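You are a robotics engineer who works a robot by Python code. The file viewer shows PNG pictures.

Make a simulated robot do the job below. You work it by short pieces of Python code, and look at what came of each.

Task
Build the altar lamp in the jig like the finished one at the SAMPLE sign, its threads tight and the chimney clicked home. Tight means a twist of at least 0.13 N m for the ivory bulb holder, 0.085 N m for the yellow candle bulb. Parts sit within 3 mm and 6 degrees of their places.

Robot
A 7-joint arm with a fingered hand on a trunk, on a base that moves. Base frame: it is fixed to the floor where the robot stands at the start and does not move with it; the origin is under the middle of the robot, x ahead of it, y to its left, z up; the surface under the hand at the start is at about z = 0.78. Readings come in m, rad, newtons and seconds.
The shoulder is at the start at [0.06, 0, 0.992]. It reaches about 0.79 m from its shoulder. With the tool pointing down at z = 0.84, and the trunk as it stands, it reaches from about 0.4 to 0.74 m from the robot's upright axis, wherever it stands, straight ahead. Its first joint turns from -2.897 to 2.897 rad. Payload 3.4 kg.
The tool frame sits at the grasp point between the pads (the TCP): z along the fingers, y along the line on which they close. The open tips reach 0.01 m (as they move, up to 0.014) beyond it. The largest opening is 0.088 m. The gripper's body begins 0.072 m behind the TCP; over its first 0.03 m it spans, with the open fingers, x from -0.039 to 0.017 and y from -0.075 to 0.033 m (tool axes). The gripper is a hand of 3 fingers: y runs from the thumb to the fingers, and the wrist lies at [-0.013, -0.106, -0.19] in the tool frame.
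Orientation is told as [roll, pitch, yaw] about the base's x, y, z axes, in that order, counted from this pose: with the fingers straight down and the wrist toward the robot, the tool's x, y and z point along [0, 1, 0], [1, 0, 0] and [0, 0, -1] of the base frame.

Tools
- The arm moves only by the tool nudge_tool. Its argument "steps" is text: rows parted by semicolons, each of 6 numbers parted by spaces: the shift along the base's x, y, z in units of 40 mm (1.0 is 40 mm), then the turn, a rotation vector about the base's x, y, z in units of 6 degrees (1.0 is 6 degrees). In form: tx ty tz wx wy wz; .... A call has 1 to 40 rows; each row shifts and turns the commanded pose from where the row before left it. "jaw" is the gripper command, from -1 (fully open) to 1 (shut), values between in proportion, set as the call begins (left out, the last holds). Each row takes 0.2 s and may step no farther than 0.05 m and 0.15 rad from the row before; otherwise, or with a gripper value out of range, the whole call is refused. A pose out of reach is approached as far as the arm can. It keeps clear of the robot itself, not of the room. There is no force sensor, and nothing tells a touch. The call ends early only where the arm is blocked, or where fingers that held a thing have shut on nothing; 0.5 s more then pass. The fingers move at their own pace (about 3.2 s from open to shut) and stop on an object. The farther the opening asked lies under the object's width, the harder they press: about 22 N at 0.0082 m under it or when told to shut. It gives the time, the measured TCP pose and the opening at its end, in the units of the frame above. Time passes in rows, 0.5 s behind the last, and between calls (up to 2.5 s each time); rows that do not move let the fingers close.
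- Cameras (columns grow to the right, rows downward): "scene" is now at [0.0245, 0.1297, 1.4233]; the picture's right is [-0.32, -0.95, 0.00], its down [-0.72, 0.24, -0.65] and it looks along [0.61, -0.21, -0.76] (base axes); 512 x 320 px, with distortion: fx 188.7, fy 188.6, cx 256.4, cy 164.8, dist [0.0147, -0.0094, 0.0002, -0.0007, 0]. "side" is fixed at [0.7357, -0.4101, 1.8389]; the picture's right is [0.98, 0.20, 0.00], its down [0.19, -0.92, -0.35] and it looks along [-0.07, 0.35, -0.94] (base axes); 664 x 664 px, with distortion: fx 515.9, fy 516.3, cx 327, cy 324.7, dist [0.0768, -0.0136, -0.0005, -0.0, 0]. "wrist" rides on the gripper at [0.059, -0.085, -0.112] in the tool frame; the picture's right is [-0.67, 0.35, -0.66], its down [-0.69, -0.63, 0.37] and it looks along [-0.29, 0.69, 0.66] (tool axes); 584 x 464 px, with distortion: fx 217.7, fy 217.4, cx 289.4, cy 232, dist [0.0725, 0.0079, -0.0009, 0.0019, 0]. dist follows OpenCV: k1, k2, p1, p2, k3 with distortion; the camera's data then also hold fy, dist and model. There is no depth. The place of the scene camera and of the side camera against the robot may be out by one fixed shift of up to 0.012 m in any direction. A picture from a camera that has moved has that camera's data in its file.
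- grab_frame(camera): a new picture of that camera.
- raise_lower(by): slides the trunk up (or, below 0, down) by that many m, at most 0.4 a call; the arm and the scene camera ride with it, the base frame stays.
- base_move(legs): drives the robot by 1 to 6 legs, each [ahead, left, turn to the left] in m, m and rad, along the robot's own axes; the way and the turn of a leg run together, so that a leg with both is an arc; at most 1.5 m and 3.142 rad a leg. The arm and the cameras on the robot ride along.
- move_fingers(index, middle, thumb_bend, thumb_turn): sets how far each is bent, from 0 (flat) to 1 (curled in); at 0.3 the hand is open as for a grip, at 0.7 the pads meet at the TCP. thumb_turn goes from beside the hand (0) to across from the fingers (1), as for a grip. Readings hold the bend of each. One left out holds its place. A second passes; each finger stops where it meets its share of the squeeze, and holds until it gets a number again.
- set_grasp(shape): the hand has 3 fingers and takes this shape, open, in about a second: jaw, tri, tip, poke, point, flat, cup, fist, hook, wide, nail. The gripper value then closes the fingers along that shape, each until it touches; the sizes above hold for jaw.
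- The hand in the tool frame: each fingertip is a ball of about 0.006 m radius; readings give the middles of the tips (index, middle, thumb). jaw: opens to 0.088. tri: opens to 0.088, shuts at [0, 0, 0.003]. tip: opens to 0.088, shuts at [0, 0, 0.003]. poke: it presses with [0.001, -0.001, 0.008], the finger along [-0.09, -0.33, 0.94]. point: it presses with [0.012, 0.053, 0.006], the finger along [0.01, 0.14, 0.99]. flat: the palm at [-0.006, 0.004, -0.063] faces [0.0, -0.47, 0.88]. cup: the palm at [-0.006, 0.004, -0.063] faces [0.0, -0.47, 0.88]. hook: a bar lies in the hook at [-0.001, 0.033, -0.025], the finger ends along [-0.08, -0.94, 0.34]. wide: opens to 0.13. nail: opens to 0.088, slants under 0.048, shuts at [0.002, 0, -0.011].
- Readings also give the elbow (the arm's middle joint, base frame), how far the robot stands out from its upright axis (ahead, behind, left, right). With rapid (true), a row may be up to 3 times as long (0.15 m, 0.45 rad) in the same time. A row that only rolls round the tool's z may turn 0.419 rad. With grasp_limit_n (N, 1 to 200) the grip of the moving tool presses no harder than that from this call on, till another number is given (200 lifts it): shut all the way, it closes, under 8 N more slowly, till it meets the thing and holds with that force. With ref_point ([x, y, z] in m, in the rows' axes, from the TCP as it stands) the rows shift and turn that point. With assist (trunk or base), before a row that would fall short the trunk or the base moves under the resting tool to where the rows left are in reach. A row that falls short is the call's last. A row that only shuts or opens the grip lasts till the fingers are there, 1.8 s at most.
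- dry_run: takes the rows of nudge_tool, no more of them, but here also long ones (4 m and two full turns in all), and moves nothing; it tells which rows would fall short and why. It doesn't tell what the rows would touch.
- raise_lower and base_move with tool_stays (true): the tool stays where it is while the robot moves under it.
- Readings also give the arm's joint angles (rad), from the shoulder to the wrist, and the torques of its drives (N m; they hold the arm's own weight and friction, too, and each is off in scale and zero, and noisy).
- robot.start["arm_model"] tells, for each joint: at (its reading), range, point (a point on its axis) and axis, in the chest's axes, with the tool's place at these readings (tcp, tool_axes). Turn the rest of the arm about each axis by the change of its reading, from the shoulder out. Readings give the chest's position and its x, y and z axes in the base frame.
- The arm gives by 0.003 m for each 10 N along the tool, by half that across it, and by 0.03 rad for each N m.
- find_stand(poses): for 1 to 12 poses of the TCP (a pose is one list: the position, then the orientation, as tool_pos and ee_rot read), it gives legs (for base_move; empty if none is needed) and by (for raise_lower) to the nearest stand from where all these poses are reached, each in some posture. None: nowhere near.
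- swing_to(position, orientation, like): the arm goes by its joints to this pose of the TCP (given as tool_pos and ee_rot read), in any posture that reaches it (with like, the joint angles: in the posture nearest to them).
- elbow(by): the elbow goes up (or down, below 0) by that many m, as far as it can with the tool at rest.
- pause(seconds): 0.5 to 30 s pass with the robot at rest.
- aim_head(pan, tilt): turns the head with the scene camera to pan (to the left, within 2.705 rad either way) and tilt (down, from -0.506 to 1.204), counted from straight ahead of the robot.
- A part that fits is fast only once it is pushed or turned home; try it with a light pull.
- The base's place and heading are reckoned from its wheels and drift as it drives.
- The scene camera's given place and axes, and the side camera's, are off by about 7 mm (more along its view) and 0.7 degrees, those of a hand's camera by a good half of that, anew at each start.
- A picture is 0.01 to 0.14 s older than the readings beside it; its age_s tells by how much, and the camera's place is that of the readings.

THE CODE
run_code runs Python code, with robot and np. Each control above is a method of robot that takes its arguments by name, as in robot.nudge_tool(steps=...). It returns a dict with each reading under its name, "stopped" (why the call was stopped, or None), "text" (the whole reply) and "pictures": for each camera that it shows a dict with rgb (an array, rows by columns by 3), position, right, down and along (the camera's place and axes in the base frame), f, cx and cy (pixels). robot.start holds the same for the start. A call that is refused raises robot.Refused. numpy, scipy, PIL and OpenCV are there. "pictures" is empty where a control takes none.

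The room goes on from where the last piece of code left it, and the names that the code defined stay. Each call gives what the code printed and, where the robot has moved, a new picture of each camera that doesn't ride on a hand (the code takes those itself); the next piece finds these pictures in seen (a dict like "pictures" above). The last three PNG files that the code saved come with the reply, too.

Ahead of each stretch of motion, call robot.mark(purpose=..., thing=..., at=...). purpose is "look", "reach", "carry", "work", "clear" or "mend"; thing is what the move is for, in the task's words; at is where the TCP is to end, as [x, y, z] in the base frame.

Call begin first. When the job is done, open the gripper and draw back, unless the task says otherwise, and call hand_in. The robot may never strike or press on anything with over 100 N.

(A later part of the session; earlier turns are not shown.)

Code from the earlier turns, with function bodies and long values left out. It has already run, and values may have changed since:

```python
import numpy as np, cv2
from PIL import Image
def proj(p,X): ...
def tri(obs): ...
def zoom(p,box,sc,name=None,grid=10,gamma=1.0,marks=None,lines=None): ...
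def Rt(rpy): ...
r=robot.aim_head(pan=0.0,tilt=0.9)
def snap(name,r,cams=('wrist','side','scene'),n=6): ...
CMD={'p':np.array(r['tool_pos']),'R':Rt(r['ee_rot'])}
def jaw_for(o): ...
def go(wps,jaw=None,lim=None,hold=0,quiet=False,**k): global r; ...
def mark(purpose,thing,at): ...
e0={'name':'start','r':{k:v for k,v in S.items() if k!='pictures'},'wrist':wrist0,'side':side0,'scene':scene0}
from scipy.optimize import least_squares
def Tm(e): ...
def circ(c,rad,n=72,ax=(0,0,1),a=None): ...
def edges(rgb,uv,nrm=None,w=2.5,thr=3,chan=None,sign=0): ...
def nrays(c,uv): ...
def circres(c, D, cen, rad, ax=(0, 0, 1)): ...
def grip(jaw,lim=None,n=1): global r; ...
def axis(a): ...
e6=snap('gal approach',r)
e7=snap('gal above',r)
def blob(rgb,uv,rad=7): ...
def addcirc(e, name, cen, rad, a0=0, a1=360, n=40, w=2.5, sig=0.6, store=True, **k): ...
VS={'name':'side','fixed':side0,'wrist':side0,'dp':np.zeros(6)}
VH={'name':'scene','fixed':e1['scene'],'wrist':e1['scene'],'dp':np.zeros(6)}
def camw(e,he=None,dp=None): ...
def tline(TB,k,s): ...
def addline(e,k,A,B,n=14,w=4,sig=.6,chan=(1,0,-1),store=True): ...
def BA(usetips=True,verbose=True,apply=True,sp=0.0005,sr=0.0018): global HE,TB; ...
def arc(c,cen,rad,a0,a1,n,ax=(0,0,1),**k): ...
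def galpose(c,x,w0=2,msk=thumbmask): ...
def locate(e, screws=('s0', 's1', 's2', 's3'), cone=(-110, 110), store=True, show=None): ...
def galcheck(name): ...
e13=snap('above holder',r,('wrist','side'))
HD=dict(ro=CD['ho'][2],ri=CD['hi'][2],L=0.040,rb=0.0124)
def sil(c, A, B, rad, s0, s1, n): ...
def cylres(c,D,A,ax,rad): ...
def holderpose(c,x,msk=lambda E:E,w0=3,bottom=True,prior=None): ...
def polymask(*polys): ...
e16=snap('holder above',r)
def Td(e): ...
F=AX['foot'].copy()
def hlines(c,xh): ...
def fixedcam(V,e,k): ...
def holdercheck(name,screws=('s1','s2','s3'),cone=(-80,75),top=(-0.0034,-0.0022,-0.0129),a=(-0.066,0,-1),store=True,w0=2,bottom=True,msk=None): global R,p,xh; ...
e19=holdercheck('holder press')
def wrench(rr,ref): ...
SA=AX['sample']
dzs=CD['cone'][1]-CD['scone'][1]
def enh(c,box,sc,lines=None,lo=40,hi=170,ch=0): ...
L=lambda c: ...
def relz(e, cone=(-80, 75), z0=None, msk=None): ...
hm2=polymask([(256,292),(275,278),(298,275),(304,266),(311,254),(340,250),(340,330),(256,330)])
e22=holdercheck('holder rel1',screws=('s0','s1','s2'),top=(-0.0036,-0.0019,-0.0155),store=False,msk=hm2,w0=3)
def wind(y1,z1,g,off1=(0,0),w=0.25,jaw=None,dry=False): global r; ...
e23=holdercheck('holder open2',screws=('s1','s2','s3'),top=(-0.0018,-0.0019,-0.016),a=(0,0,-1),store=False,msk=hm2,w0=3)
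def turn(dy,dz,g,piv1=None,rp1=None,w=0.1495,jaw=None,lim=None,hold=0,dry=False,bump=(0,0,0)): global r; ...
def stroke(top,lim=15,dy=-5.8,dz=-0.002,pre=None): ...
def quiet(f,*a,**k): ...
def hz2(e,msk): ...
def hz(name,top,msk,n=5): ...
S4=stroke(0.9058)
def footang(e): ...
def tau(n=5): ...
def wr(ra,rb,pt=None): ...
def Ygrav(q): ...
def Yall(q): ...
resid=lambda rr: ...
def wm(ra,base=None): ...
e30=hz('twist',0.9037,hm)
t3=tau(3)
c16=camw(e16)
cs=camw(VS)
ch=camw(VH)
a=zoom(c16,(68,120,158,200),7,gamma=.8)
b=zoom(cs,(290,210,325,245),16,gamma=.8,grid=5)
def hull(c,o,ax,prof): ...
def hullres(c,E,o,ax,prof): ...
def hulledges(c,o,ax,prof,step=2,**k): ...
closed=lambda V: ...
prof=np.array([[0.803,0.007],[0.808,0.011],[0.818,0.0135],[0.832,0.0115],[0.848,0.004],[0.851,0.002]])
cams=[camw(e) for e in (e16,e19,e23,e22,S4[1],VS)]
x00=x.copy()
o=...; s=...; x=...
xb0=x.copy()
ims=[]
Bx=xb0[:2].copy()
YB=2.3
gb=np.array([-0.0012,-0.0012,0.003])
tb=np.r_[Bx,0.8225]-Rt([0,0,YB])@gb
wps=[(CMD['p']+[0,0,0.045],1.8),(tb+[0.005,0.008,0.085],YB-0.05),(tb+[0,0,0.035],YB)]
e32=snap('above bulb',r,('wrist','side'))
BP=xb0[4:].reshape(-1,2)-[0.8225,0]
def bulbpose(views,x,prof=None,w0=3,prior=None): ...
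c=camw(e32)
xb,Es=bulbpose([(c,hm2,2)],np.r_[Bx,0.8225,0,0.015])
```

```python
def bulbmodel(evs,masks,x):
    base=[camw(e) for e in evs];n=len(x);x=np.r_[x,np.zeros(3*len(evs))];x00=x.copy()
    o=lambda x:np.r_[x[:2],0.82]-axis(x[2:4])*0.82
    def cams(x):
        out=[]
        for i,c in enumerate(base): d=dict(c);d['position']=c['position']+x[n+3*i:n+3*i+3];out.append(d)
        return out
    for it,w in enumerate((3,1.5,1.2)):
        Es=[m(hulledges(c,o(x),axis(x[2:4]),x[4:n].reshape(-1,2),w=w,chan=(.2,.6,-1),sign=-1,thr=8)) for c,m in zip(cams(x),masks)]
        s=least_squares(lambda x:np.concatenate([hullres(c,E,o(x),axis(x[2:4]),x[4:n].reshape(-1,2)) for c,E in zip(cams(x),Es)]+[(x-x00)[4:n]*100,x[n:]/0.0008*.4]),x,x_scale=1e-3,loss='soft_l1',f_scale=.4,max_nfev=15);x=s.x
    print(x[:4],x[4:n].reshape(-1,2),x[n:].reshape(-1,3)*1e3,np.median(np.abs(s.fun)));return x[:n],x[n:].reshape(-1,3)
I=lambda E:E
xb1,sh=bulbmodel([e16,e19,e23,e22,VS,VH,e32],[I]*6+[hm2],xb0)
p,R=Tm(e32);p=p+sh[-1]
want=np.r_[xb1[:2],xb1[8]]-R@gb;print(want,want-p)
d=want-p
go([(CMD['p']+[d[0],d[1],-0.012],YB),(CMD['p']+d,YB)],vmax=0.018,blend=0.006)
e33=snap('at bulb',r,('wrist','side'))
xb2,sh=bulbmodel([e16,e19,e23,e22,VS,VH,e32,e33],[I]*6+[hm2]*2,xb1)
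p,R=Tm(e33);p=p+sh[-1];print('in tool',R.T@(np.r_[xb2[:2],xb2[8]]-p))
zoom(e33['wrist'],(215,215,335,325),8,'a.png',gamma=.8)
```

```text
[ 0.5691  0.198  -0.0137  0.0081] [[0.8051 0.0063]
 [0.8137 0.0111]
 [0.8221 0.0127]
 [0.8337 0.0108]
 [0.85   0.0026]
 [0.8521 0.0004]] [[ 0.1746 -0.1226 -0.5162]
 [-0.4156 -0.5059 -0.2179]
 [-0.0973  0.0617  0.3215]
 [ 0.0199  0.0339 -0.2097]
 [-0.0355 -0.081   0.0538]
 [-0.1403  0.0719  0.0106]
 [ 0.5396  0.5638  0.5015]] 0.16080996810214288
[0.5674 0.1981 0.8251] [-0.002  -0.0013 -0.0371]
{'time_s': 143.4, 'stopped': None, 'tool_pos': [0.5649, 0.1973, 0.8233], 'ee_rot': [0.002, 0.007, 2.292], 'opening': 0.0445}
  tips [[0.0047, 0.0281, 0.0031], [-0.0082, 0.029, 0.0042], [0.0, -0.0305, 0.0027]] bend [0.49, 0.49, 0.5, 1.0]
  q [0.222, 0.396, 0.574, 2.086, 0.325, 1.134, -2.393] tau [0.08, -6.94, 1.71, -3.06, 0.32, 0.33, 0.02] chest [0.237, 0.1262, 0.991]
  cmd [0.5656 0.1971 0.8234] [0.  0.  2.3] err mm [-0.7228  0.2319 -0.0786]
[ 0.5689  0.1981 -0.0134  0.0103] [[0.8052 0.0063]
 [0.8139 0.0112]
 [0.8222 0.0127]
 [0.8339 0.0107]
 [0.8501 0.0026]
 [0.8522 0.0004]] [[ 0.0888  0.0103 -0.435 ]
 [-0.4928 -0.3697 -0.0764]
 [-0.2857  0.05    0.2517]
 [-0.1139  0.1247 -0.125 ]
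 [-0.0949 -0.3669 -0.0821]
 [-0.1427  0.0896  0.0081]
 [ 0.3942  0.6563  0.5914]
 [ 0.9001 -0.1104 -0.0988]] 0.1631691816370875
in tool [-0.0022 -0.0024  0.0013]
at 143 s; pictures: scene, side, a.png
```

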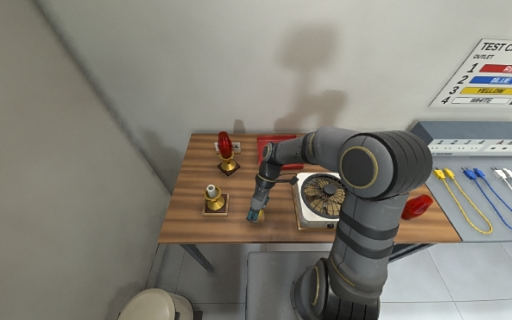

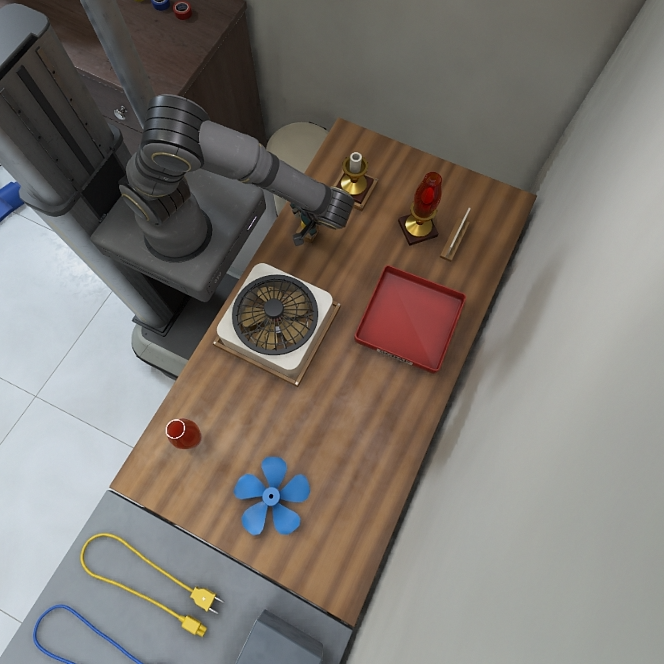

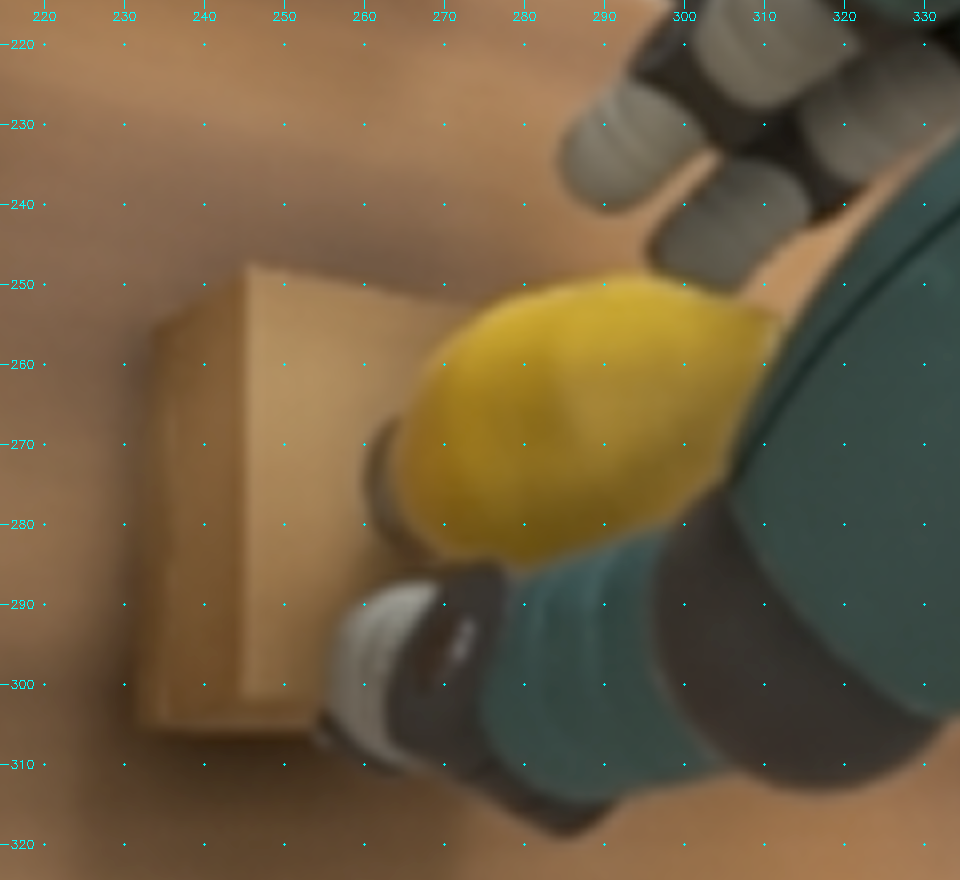

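```python
BP=xb2[4:].reshape(-1,2)-[xb2[8],0]
go([(CMD['p']+R@[-0.0008,-0.001,-0.0008],YB)],jaw=1,lim=10,hold=6)
e34=snap('grip bulb',r,('wrist','side'))
bm=polymask([(260,292),(263,277),(270,270),(298,269),(304,264),(310,252),(340,250),(340,330),(260,330)])
p,R=Tm(e34);c=camw(e34)
xb,Es=bulbpose([(c,bm,1.5)],np.r_[xb2[:2],xb2[8],0,0],prior=lambda x:[(x[2]-xb2[8])/0.001*.4])
print('in tool',R.T@(xb[:3]-p),R.T@axis(xb[3:]))
zoom(c,(215,215,335,325),8,'a.png',marks=Es[0],gamma=.8)
```

```text
{'time_s': 145.2, 'stopped': None, 'tool_pos': [0.5666, 0.1958, 0.8246], 'ee_rot': [0.002, 0.009, 2.29], 'opening': 0.019}
  tips [[0.0051, 0.0151, 0.0031], [-0.0099, 0.0144, 0.0029], [0.0006, -0.0166, 0.0023]] bend [0.62, 0.62, 0.61, 1.0]
  q [0.222, 0.401, 0.574, 2.079, 0.321, 1.138, -2.391] tau [0.11, -6.85, 1.94, -3.28, 0.29, 0.43, 0.05] chest [0.237, 0.1262, 0.991]
  cmd [0.5669 0.1969 0.8242] [0.  0.  2.3] err mm [-0.2826 -1.0518  0.4175]
bulb [ 0.5677  0.1993  0.8224 -0.0221  0.0552] res 0.23 [44]
in tool [-0.002   0.0011  0.0018] [-0.0173  0.0476 -0.9987]
at 145 s; pictures: scene, side, a.png
```

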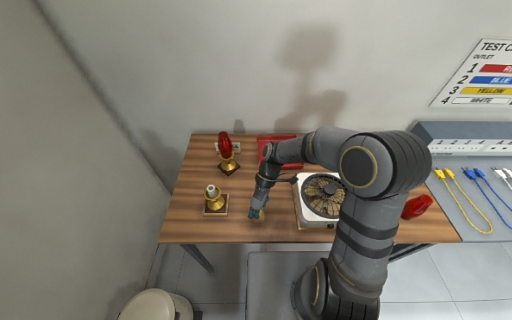

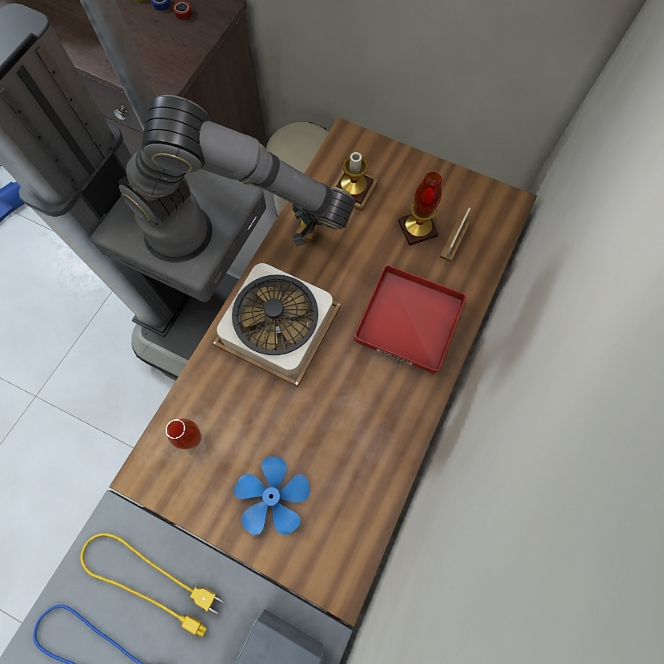

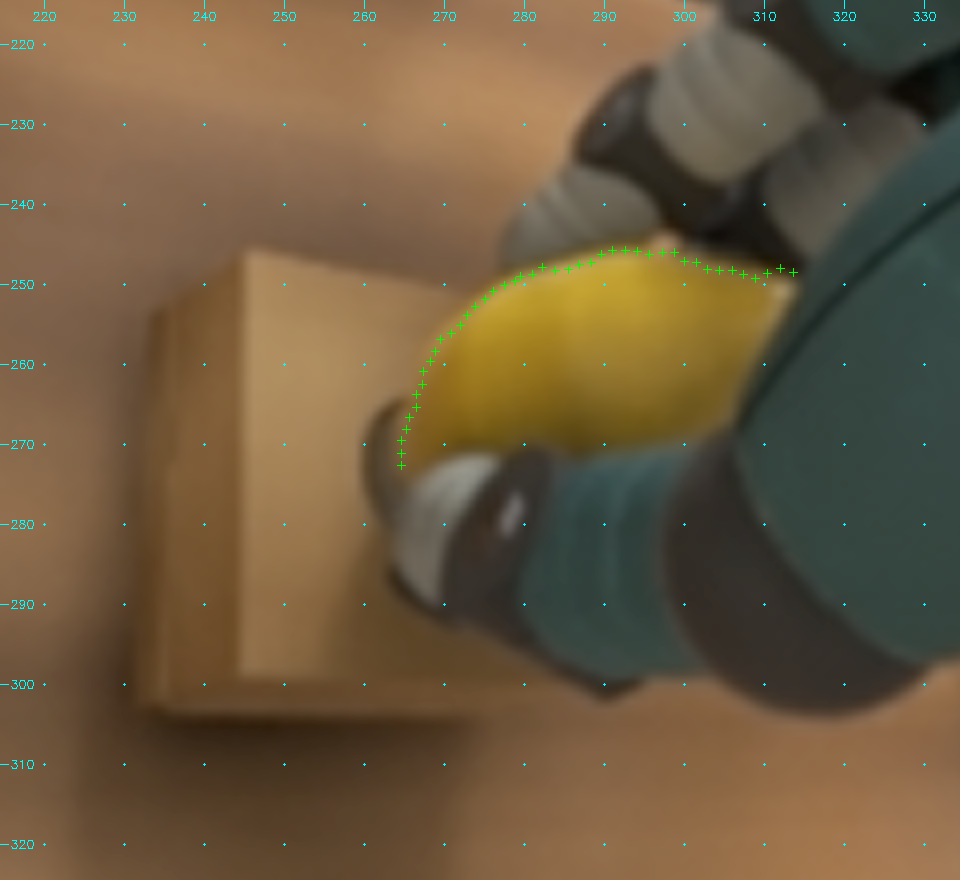

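```python
mark('carry','yellow candle bulb',np.r_[F,0.935])
go([(CMD['p']+[0,0,0.03],YB)],vmax=0.008)
e35=snap('bulb lifted',r)
p,R=Tm(e35);c=camw(e35)
xb,Es=bulbpose([(c,bm,1.5)],np.r_[p+R@[-0.002,0.001,0.002],xb[3:]],prior=lambda x:[((R.T@(x[:3]-p))[2]-0.002)/0.001*.4])
print('in tool',R.T@(xb[:3]-p),R.T@axis(xb[3:]))
zoom(c,(215,215,335,325),8,'a.png',marks=Es[0],gamma=.8)
```

```text
{'time_s': 146.6, 'stopped': None, 'tool_pos': [0.5666, 0.1955, 0.8552], 'ee_rot': [0.002, 0.009, 2.29], 'opening': 0.0189}
  tips [[0.0051, 0.0151, 0.0031], [-0.0099, 0.0144, 0.0029], [0.0001, -0.0167, 0.003]] bend [0.62, 0.61, 0.61, 1.0]
  q [0.241, 0.314, 0.593, 2.066, 0.354, 1.227, -2.379] tau [0.58, -6.8, 1.54, -3.51, 0.36, 0.51, 0.04] chest [0.237, 0.1263, 0.991]
  cmd [0.5669 0.1969 0.8542] [0.  0.  2.3] err mm [-0.2826 -1.3518  1.0175]
bulb [ 0.5681  0.1983  0.853  -0.0363  0.043 ] res 0.13 [44]
in tool [-0.0018 -0.0003  0.0017] [ 0.0011  0.0468 -0.9989]
at 147 s; pictures: scene, side, a.png
```

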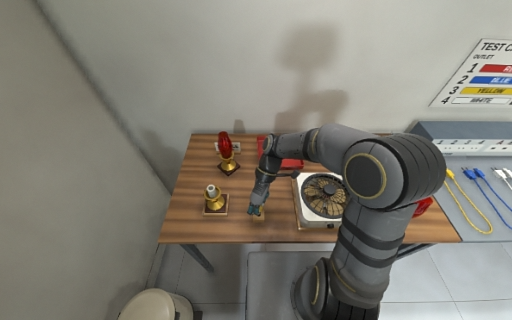

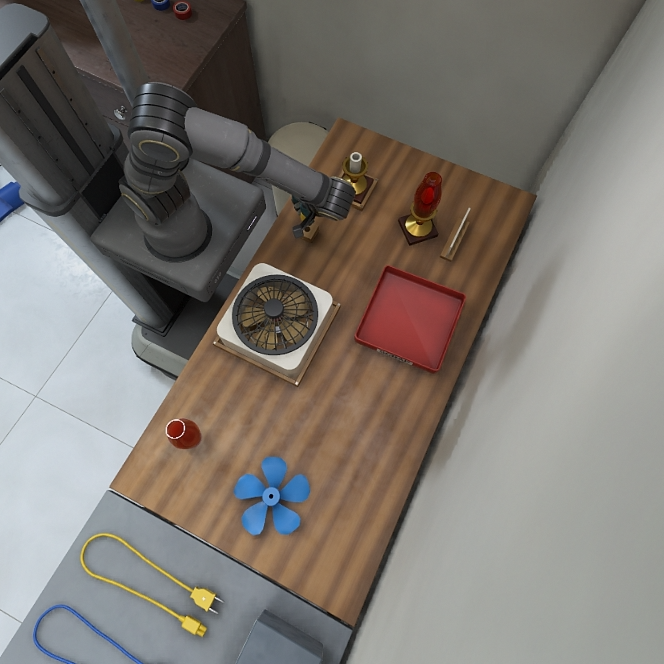

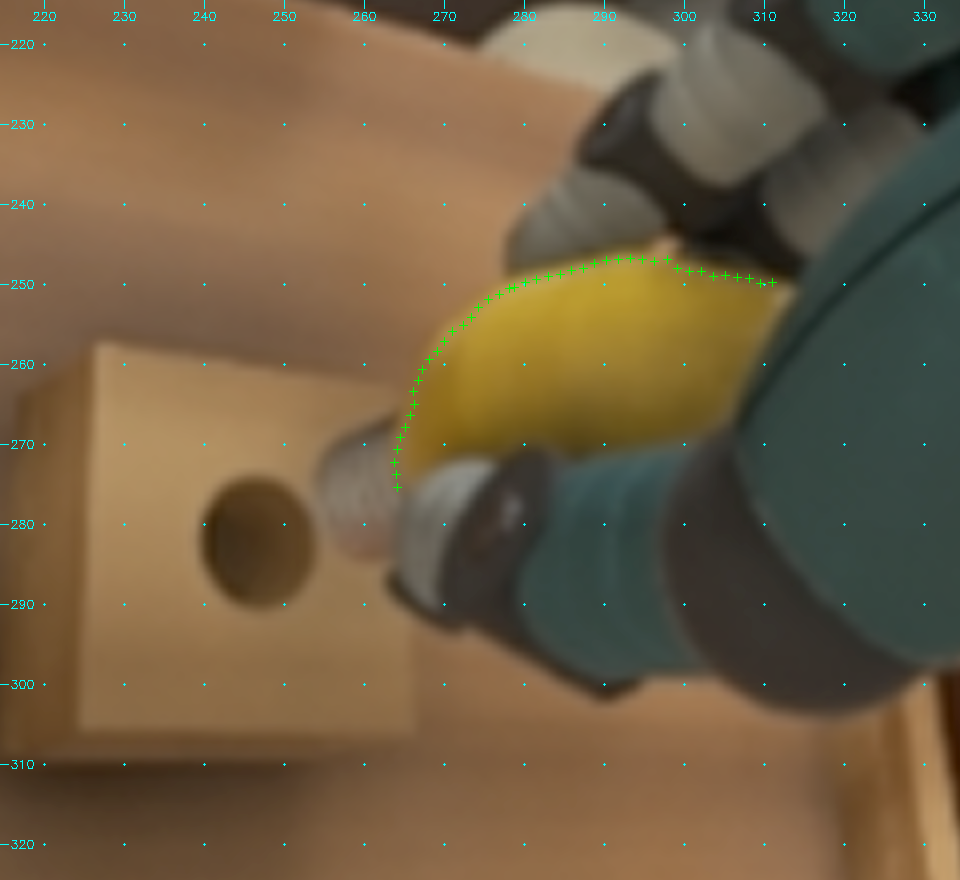

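```python
YB2=2.9
tp=np.r_[F,0.918]-Rt([0,0,YB2])@np.array([-0.0018,-0.002,0.040])
go([(CMD['p']+[0.015,0.03,0.11],2.5),(tp+[0,0,0.006],YB2-0.03),(tp,YB2)],vmax=0.03,blend=0.05)
e36=snap('bulb above',r)
p,R=locate(e36,('s1','s2','s3'),(-70,70),store=False);c=camw(e36);cs=fixedcam(VS,e36,'side')
xb,Es=bulbpose([(c,bm,1.5)],np.r_[p+R@[-0.002,0.0,0.002],(R@[0,0.047,-1])[:2]],prior=lambda x:[((R.T@(x[:3]-p))[2]-0.0017)/0.001*.4])
print('in tool',R.T@(xb[:3]-p),R.T@axis(xb[3:]))
zoom(c,(215,225,325,315),10,'a.png',gamma=.8)
Image.fromarray(np.hstack([zoom(cs,(338,120,378,175),14,gamma=.8),zoom(cs,(338,120,378,175),14,gamma=.8,lines=[closed(hull(cs,xb[:3],axis(xb[3:]),BP)[0]),proj(cs,circ(xb[:3]-0.036*axis(xb[3:]),0.0068))])])).save('b.png')
```

```text
{'time_s': 149.2, 'stopped': None, 'tool_pos': [0.6518, 0.3348, 0.9566], 'ee_rot': [0.0, -0.001, 2.892], 'opening': 0.019}
  tips [[0.0051, 0.0151, 0.0031], [-0.0096, 0.015, 0.0039], [0.0006, -0.0171, 0.0031]] bend [0.63, 0.61, 0.61, 1.0]
  q [-0.309, 0.799, 0.712, 1.049, 0.023, 1.843, -2.196] tau [-0.45, -10.65, 3.04, -4.05, 0.33, 0.29, 0.04] chest [0.2373, 0.1266, 0.991]
  cmd [0.6507 0.3345 0.958 ] [0.  0.  2.9] err mm [ 1.1428  0.2915 -1.4   ]
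s1 [-0.3 -0.1]; s2 [-0.8 -0.2]; s3 [-0.6 -0.7]; 
locate dp [ 0.11  0.64 -0.43  0.36  0.01 -0.51] cost 1.6 n 30
bulb [ 0.6518  0.339   0.9548 -0.0626  0.0928] res 0.14 [43]
in tool [-0.0018 -0.0002  0.0016] [-0.0731  0.0839 -0.9938]
at 149 s; pictures: scene, side, a.png, b.png
```

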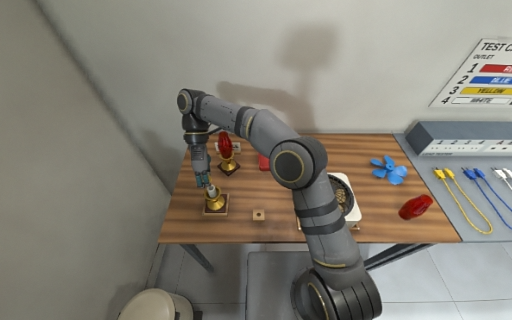

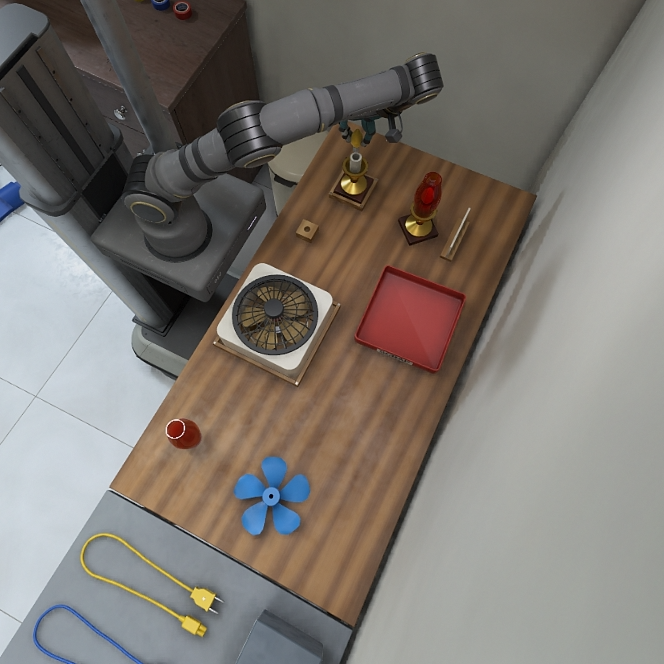

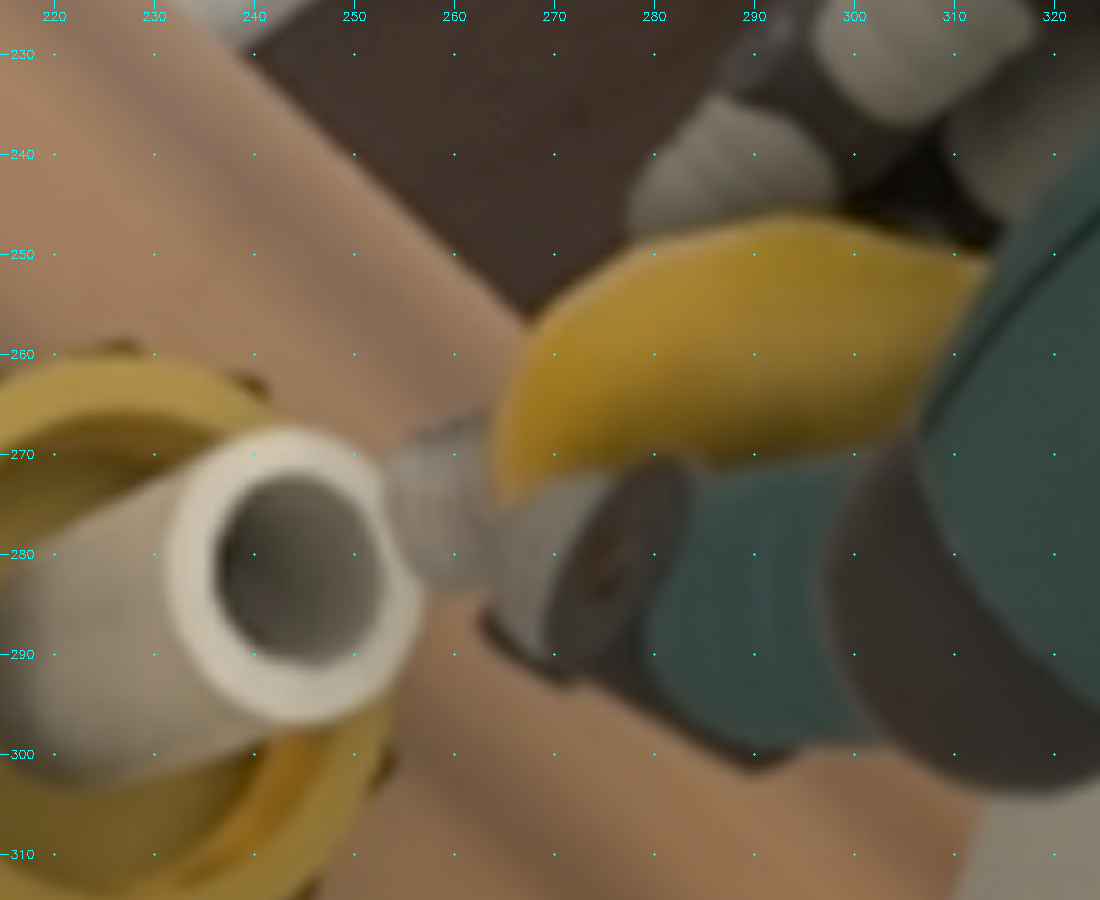

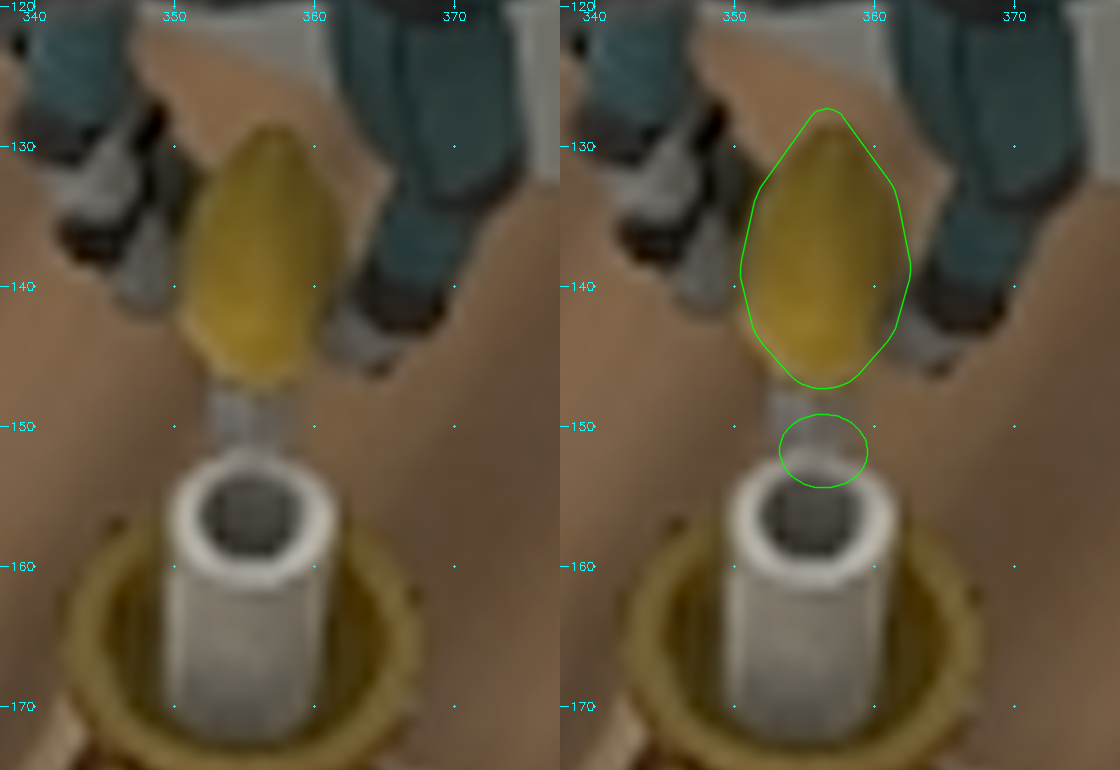

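```python
HT=0.9036;F=np.array([0.6530,0.3358])
def refcam(c,msk=I,w=1.5):
    # shift a camera so that the holder's top rings fit
    c=dict(c);cen=np.r_[F,HT]
    for it in range(2):
        D=nrays(c,msk(arc(c,cen,HD['ri'],0,350,30,w=w,chan=(1,1,1),sign=1,thr=20)));p0=c['position'].copy()
        def f(d):
            q=dict(c);q['position']=p0+d;return np.r_[circres(q,D,cen,HD['ri']),d*200]
        d=least_squares(f,np.zeros(3),x_scale=1e-3,loss='soft_l1',f_scale=.3).x;c['position']=p0+d
        if it==0: print('cam shift',d*1e3)
    return c
cw=refcam(c);csr=refcam(cs);SIDE_SHIFT=csr['position']-cs['position']
def basehull(L,rb): return np.array([[-0.0165,rb],[-L+0.001,rb],[-L,rb-0.001]])
def bulbfull(cw,cs,x,L=0.036,rb=0.007,fitL=True,base=True,w0=2):
    x=np.r_[x,L,rb]
    for it,w in enumerate((w0,1.5,1.2)):
        ax=axis(x[3:5])
        E1=bm(hulledges(cw,x[:3],ax,BP,w=w,step=1.5,chan=(.2,.6,-1),sign=-1,thr=6));E2=hulledges(cs,x[:3],ax,BP,w=w,step=1,chan=(0,.8,-1),sign=-1,thr=5)
        E3=hulledges(cw,x[:3],ax,basehull(*x[5:]),w=w,step=1.2,thr=3);E3=E3[E3[:,0]<262] if base else E3[:0]
        E4=np.vstack([edges(cs['rgb'],uv,nr,w=w,chan=(-.7,0,1),sign=-1,thr=2).reshape(-1,2) for uv,nr in sil(cs,x[:3]-ax*0.025,x[:3]-ax*0.033,x[6],0,1,4)]) if base else E3[:0]
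        def f(x):
            ax=axis(x[3:5]);return np.r_[hullres(cw,E1,x[:3],ax,BP),hullres(cs,E2,x[:3],ax,BP),hullres(cw,E3,x[:3],ax,basehull(*x[5:])),hullres(cs,E4,x[:3],ax,basehull(*x[5:])),(x[5:]-[L,rb])*(30 if fitL else 2000)]
        s=least_squares(f,x,x_scale=[1e-3]*3+[.03]*2+[1e-3]*2,loss='soft_l1',f_scale=.3,max_nfev=30);x=s.x
    print('bulb',x,'bottom',x[:3]-axis(x[3:5])*x[5],'res',np.median(np.abs(s.fun)).round(2))
    ax=axis(x[3:5])
    Image.fromarray(np.hstack([zoom(cw,(225,230,320,310),8,gamma=.8,marks=np.vstack([E1,E3]),lines=[closed(hull(cw,x[:3],ax,basehull(*x[5:]))[0])]),zoom(cs,(340,125,374,165),16,gamma=.8,marks=np.vstack([E2,E4]),lines=[closed(hull(cs,x[:3],ax,BP)[0])])])).save('a.png')
    return x
xb=bulbfull(cw,csr,np.r_[0.6515,0.3385,0.9545,-0.01,0.03])
print('tcp',p,(p-CMD['p'])*1e3,'in tool',R.T@(xb[:3]-p),R.T@axis(xb[3:5]))
c7=camw(e7);c6=camw(e6);c13=camw(e13)
Lb=lambda c,z:[closed(hull(c,np.r_[SA,z-dzs],np.array([0,0,1.]),BP)[0])]
Image.fromarray(np.vstack([np.hstack([enh(c7,(370,290,440,345),9,l,lo=30,hi=170) for l in (None,Lb(c7,0.925))]),np.hstack([enh(c6,(290,160,360,215),9,l,lo=50,hi=190) for l in (None,Lb(c6,0.925))])])).save('b.png')
```

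```text
cam shift [-0.1441  0.2538 -0.1451]
cam shift [0.0686 0.1952 0.3148]
bulb [ 0.6519  0.3386  0.9554 -0.0135  0.0537  0.0337  0.0066] bottom [0.6524 0.3368 0.9217] res 0.33
tcp [0.6511 0.3373 0.9564] [ 0.4653  2.7442 -1.6378] in tool [-0.0015 -0.0004  0.001 ] [-0.0479  0.0271 -0.9985]
at 149 s; pictures: a.png, b.png
```

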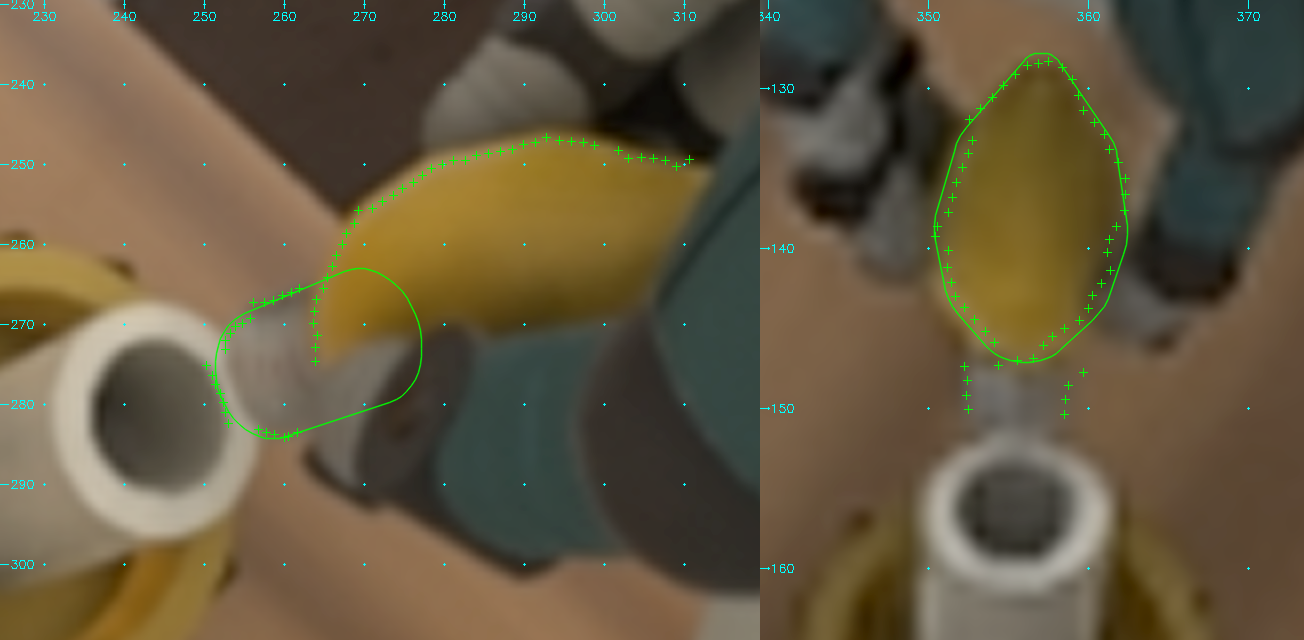

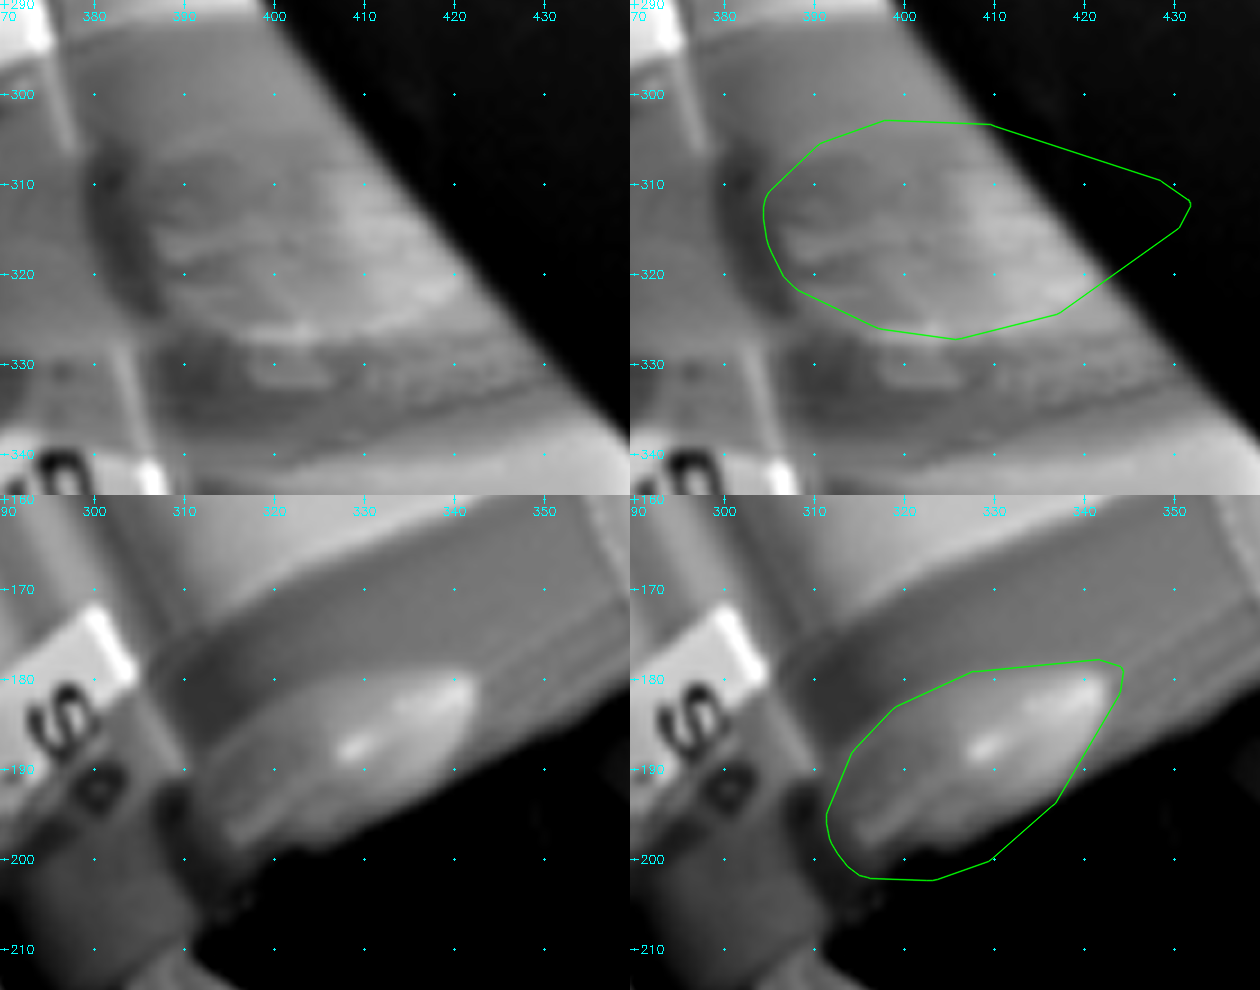

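```python
off=p-CMD['p']
bb_t=np.array([-0.0001,-0.0009,0.034]);eul=[-0.038,-0.015,YB2]
tp=np.r_[F,0.9045]-Rt(eul)@bb_t-off
mark('carry','yellow candle bulb',np.r_[tp[:2],0.93])
go([(tp+[0,0,0.008],eul),(tp,eul)],vmax=0.007,wmax=0.04,blend=0.003)
def bulbcheck(name,screws=('s1','s2','s3'),a=(-0.04,0.02,-1),cen=(-0.0015,-0.0004,0.001),base=True):
    global p,R,xb
    e=snap(name,r,('wrist','side'))
    p,R=quiet(locate,e,screws,(-70,70),store=False);cs=fixedcam(VS,e,'side');cs['position']=cs['position']+SIDE_SHIFT
    a0=R@np.array(a)
    xb=bulbfull(camw(e),cs,np.r_[p+R@np.array(cen),a0[:2]/a0[2]],L=0.033,rb=0.0067,fitL=False,base=base);e['xb']=xb
    print('tcp',p,(p-CMD['p'])*1e3,'in tool',R.T@(xb[:3]-p),R.T@axis(xb[3:5]));wm(r)
    return e
e37=bulbcheck('bulb mouth')
```

```text
{'time_s': 150.4, 'stopped': None, 'tool_pos': [0.6522, 0.3317, 0.939], 'ee_rot': [-0.032, -0.008, 2.896], 'opening': 0.0191}
  tips [[0.0051, 0.0151, 0.0031], [-0.0096, 0.015, 0.0039], [0.0006, -0.0171, 0.0031]] bend [0.63, 0.61, 0.61, 1.0]
  q [-0.271, 0.799, 0.717, 1.115, 0.03, 1.784, -2.244] tau [0.37, -11.06, 2.87, -3.71, 0.35, 0.26, 0.02] chest [0.2373, 0.1265, 0.991]
  cmd [0.6518 0.3318 0.9401] [-0.038 -0.015  2.9  ] err mm [ 0.3773 -0.098  -1.1191]
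bulb [ 0.6522  0.3357  0.9389 -0.0077  0.0224  0.0328  0.0067] bottom [0.6524 0.335  0.9061] res 0.27
tcp [0.6513 0.3345 0.9395] [-0.4988  2.6798 -0.5838] in tool [-0.0014 -0.0005  0.0007] [-0.0515  0.0225 -0.9984]
  wrench (tool axes) [-0.01 -0.36  0.04 -0.   -0.01 -0.01] sd [0.33 0.44 0.58 0.06 0.04 0.04] chi 1.1
at 150 s; pictures: scene, side, a.png
```

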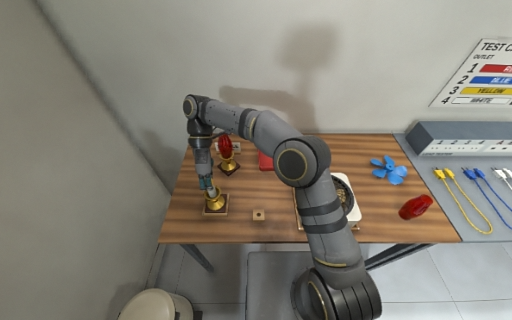

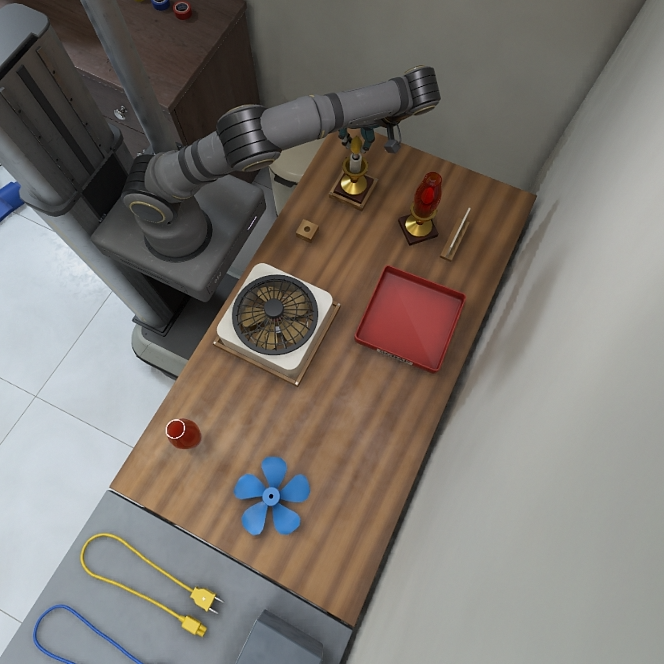

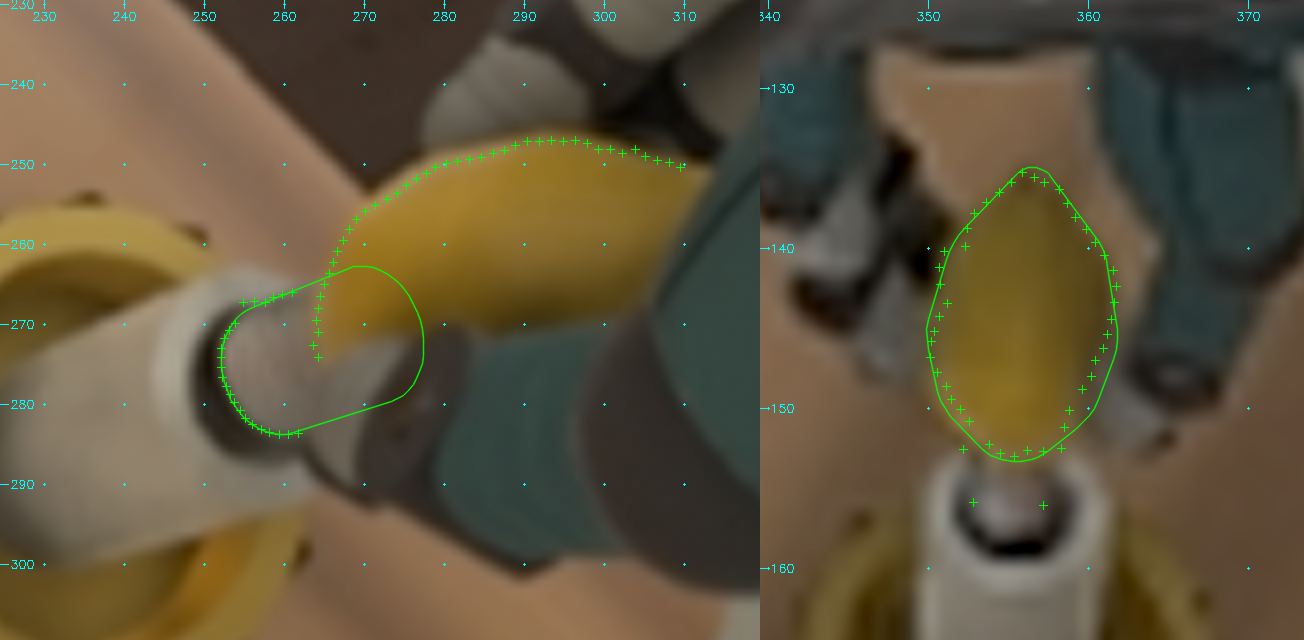

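```python
eul=[-0.047,-0.018,YB2]
go([(CMD['p']+[0.0006,0.0003,-0.002],eul),(CMD['p']+[0.0006,0.0003,-0.010],eul)],vmax=0.004,blend=0.001)
e38=bulbcheck('bulb in',base=False)
```

```text
{'time_s': 151.6, 'stopped': None, 'tool_pos': [0.653, 0.3315, 0.93], 'ee_rot': [-0.046, -0.013, 2.895], 'opening': 0.0191}
  tips [[0.0051, 0.0151, 0.0031], [-0.009, 0.0145, 0.0047], [0.0006, -0.0171, 0.0031]] bend [0.63, 0.61, 0.61, 1.0]
  q [-0.258, 0.81, 0.717, 1.138, 0.03, 1.754, -2.265] tau [0.73, -10.42, 2.44, -3.91, 0.08, 0.66, 0.01] chest [0.2374, 0.1267, 0.9909]
  cmd [0.6524 0.3321 0.9301] [-0.047 -0.018  2.9  ] err mm [ 0.5773 -0.598  -0.1191]
bulb [ 0.6536  0.3354  0.9284 -0.0421  0.0161  0.033   0.0067] bottom [0.655  0.3348 0.8955] res 0.26
tcp [0.6523 0.3341 0.9288] [-0.1638  2.0344 -1.3094] in tool [-0.0015 -0.0011  0.0004] [-0.051   0.0593 -0.9969]
  wrench (tool axes) [ 1.94 -0.48 -0.08 -0.02 -0.   -0.09] sd [0.32 0.43 0.57 0.06 0.04 0.04] chi 1.9
at 152 s; pictures: scene, side, a.png
```

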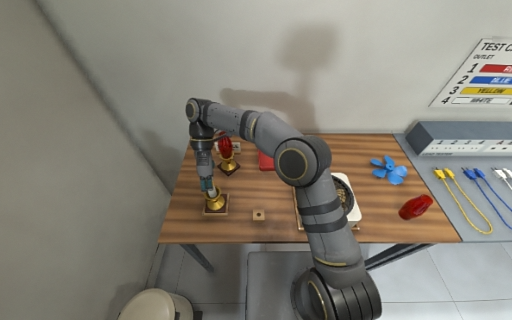

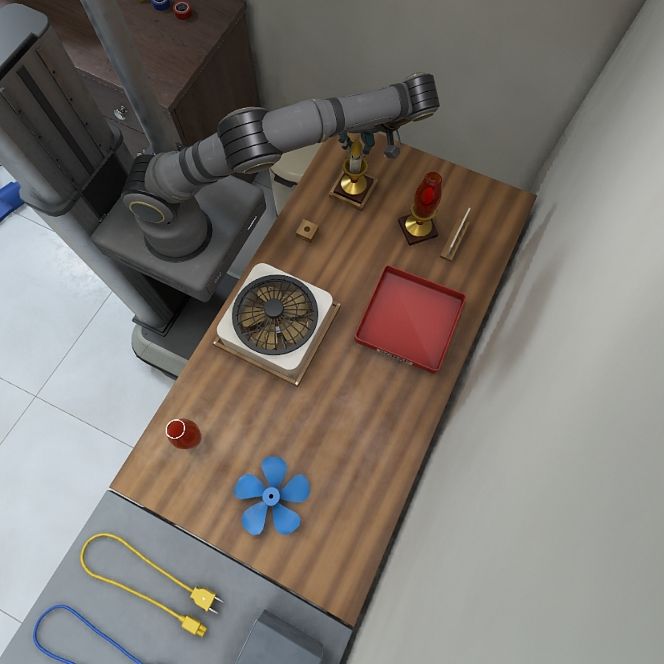

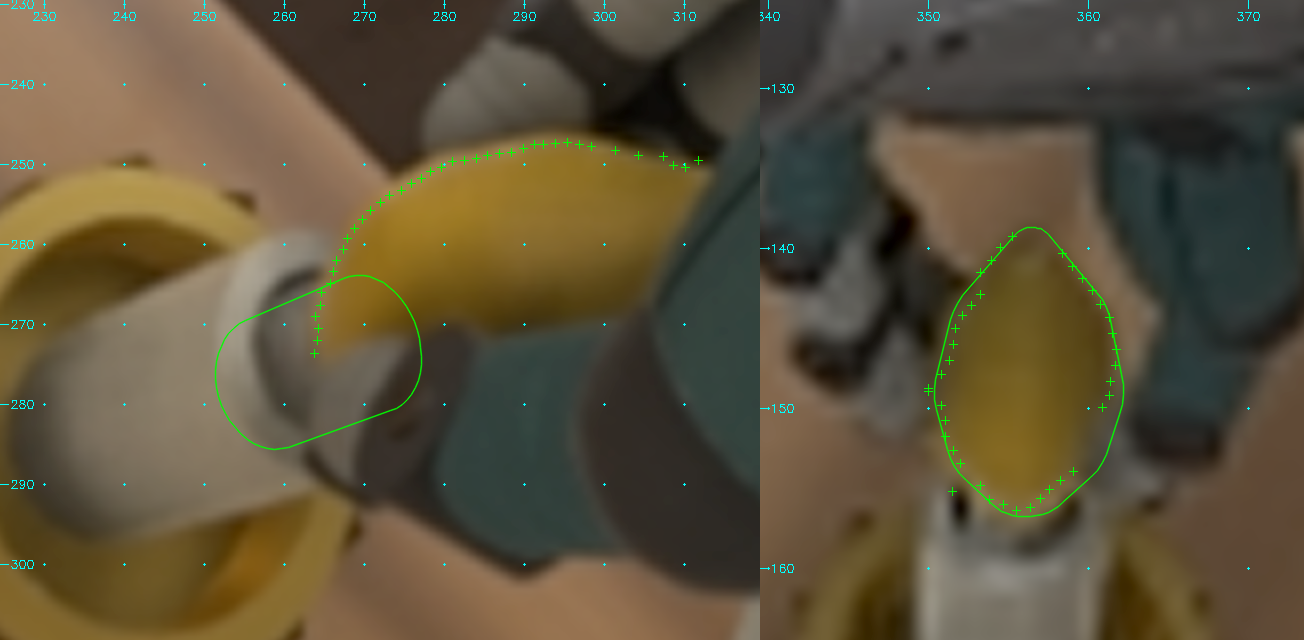

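```python
mark('work','yellow candle bulb',np.r_[F,0.925])
go([(CMD['p']+[-0.0002,0.0006,-0.002],eul)],vmax=0.002)
e39=bulbcheck('bulb press',base=False)
```

```text
{'time_s': 152.6, 'stopped': None, 'tool_pos': [0.6523, 0.3311, 0.9286], 'ee_rot': [-0.046, -0.014, 2.896], 'opening': 0.019}
  tips [[0.0053, 0.0145, 0.0028], [-0.0089, 0.0153, 0.0029], [0.0008, -0.0175, 0.0025]] bend [0.63, 0.62, 0.61, 1.0]
  q [-0.257, 0.808, 0.717, 1.143, 0.03, 1.749, -2.264] tau [-0.34, -9.93, 2.65, -2.46, 0.3, 0.31, 0.02] chest [0.2373, 0.1264, 0.991]
  cmd [0.6522 0.3327 0.9281] [-0.047 -0.018  2.9  ] err mm [ 0.0773 -1.598   0.4809]
bulb [ 0.6537  0.3354  0.9283 -0.0438  0.0192  0.033   0.0067] bottom [0.6552 0.3348 0.8954] res 0.19
tcp [0.6517 0.334  0.9279] [-0.5437  1.3419 -0.2188] in tool [-0.0019 -0.0016 -0.0004] [-0.0535  0.061  -0.9967]
  wrench (tool axes) [ 0.51  1.52  3.4   0.01  0.   -0.02] sd [0.32 0.43 0.57 0.06 0.04 0.04] chi 1.2
at 153 s; pictures: scene, side, a.png
```

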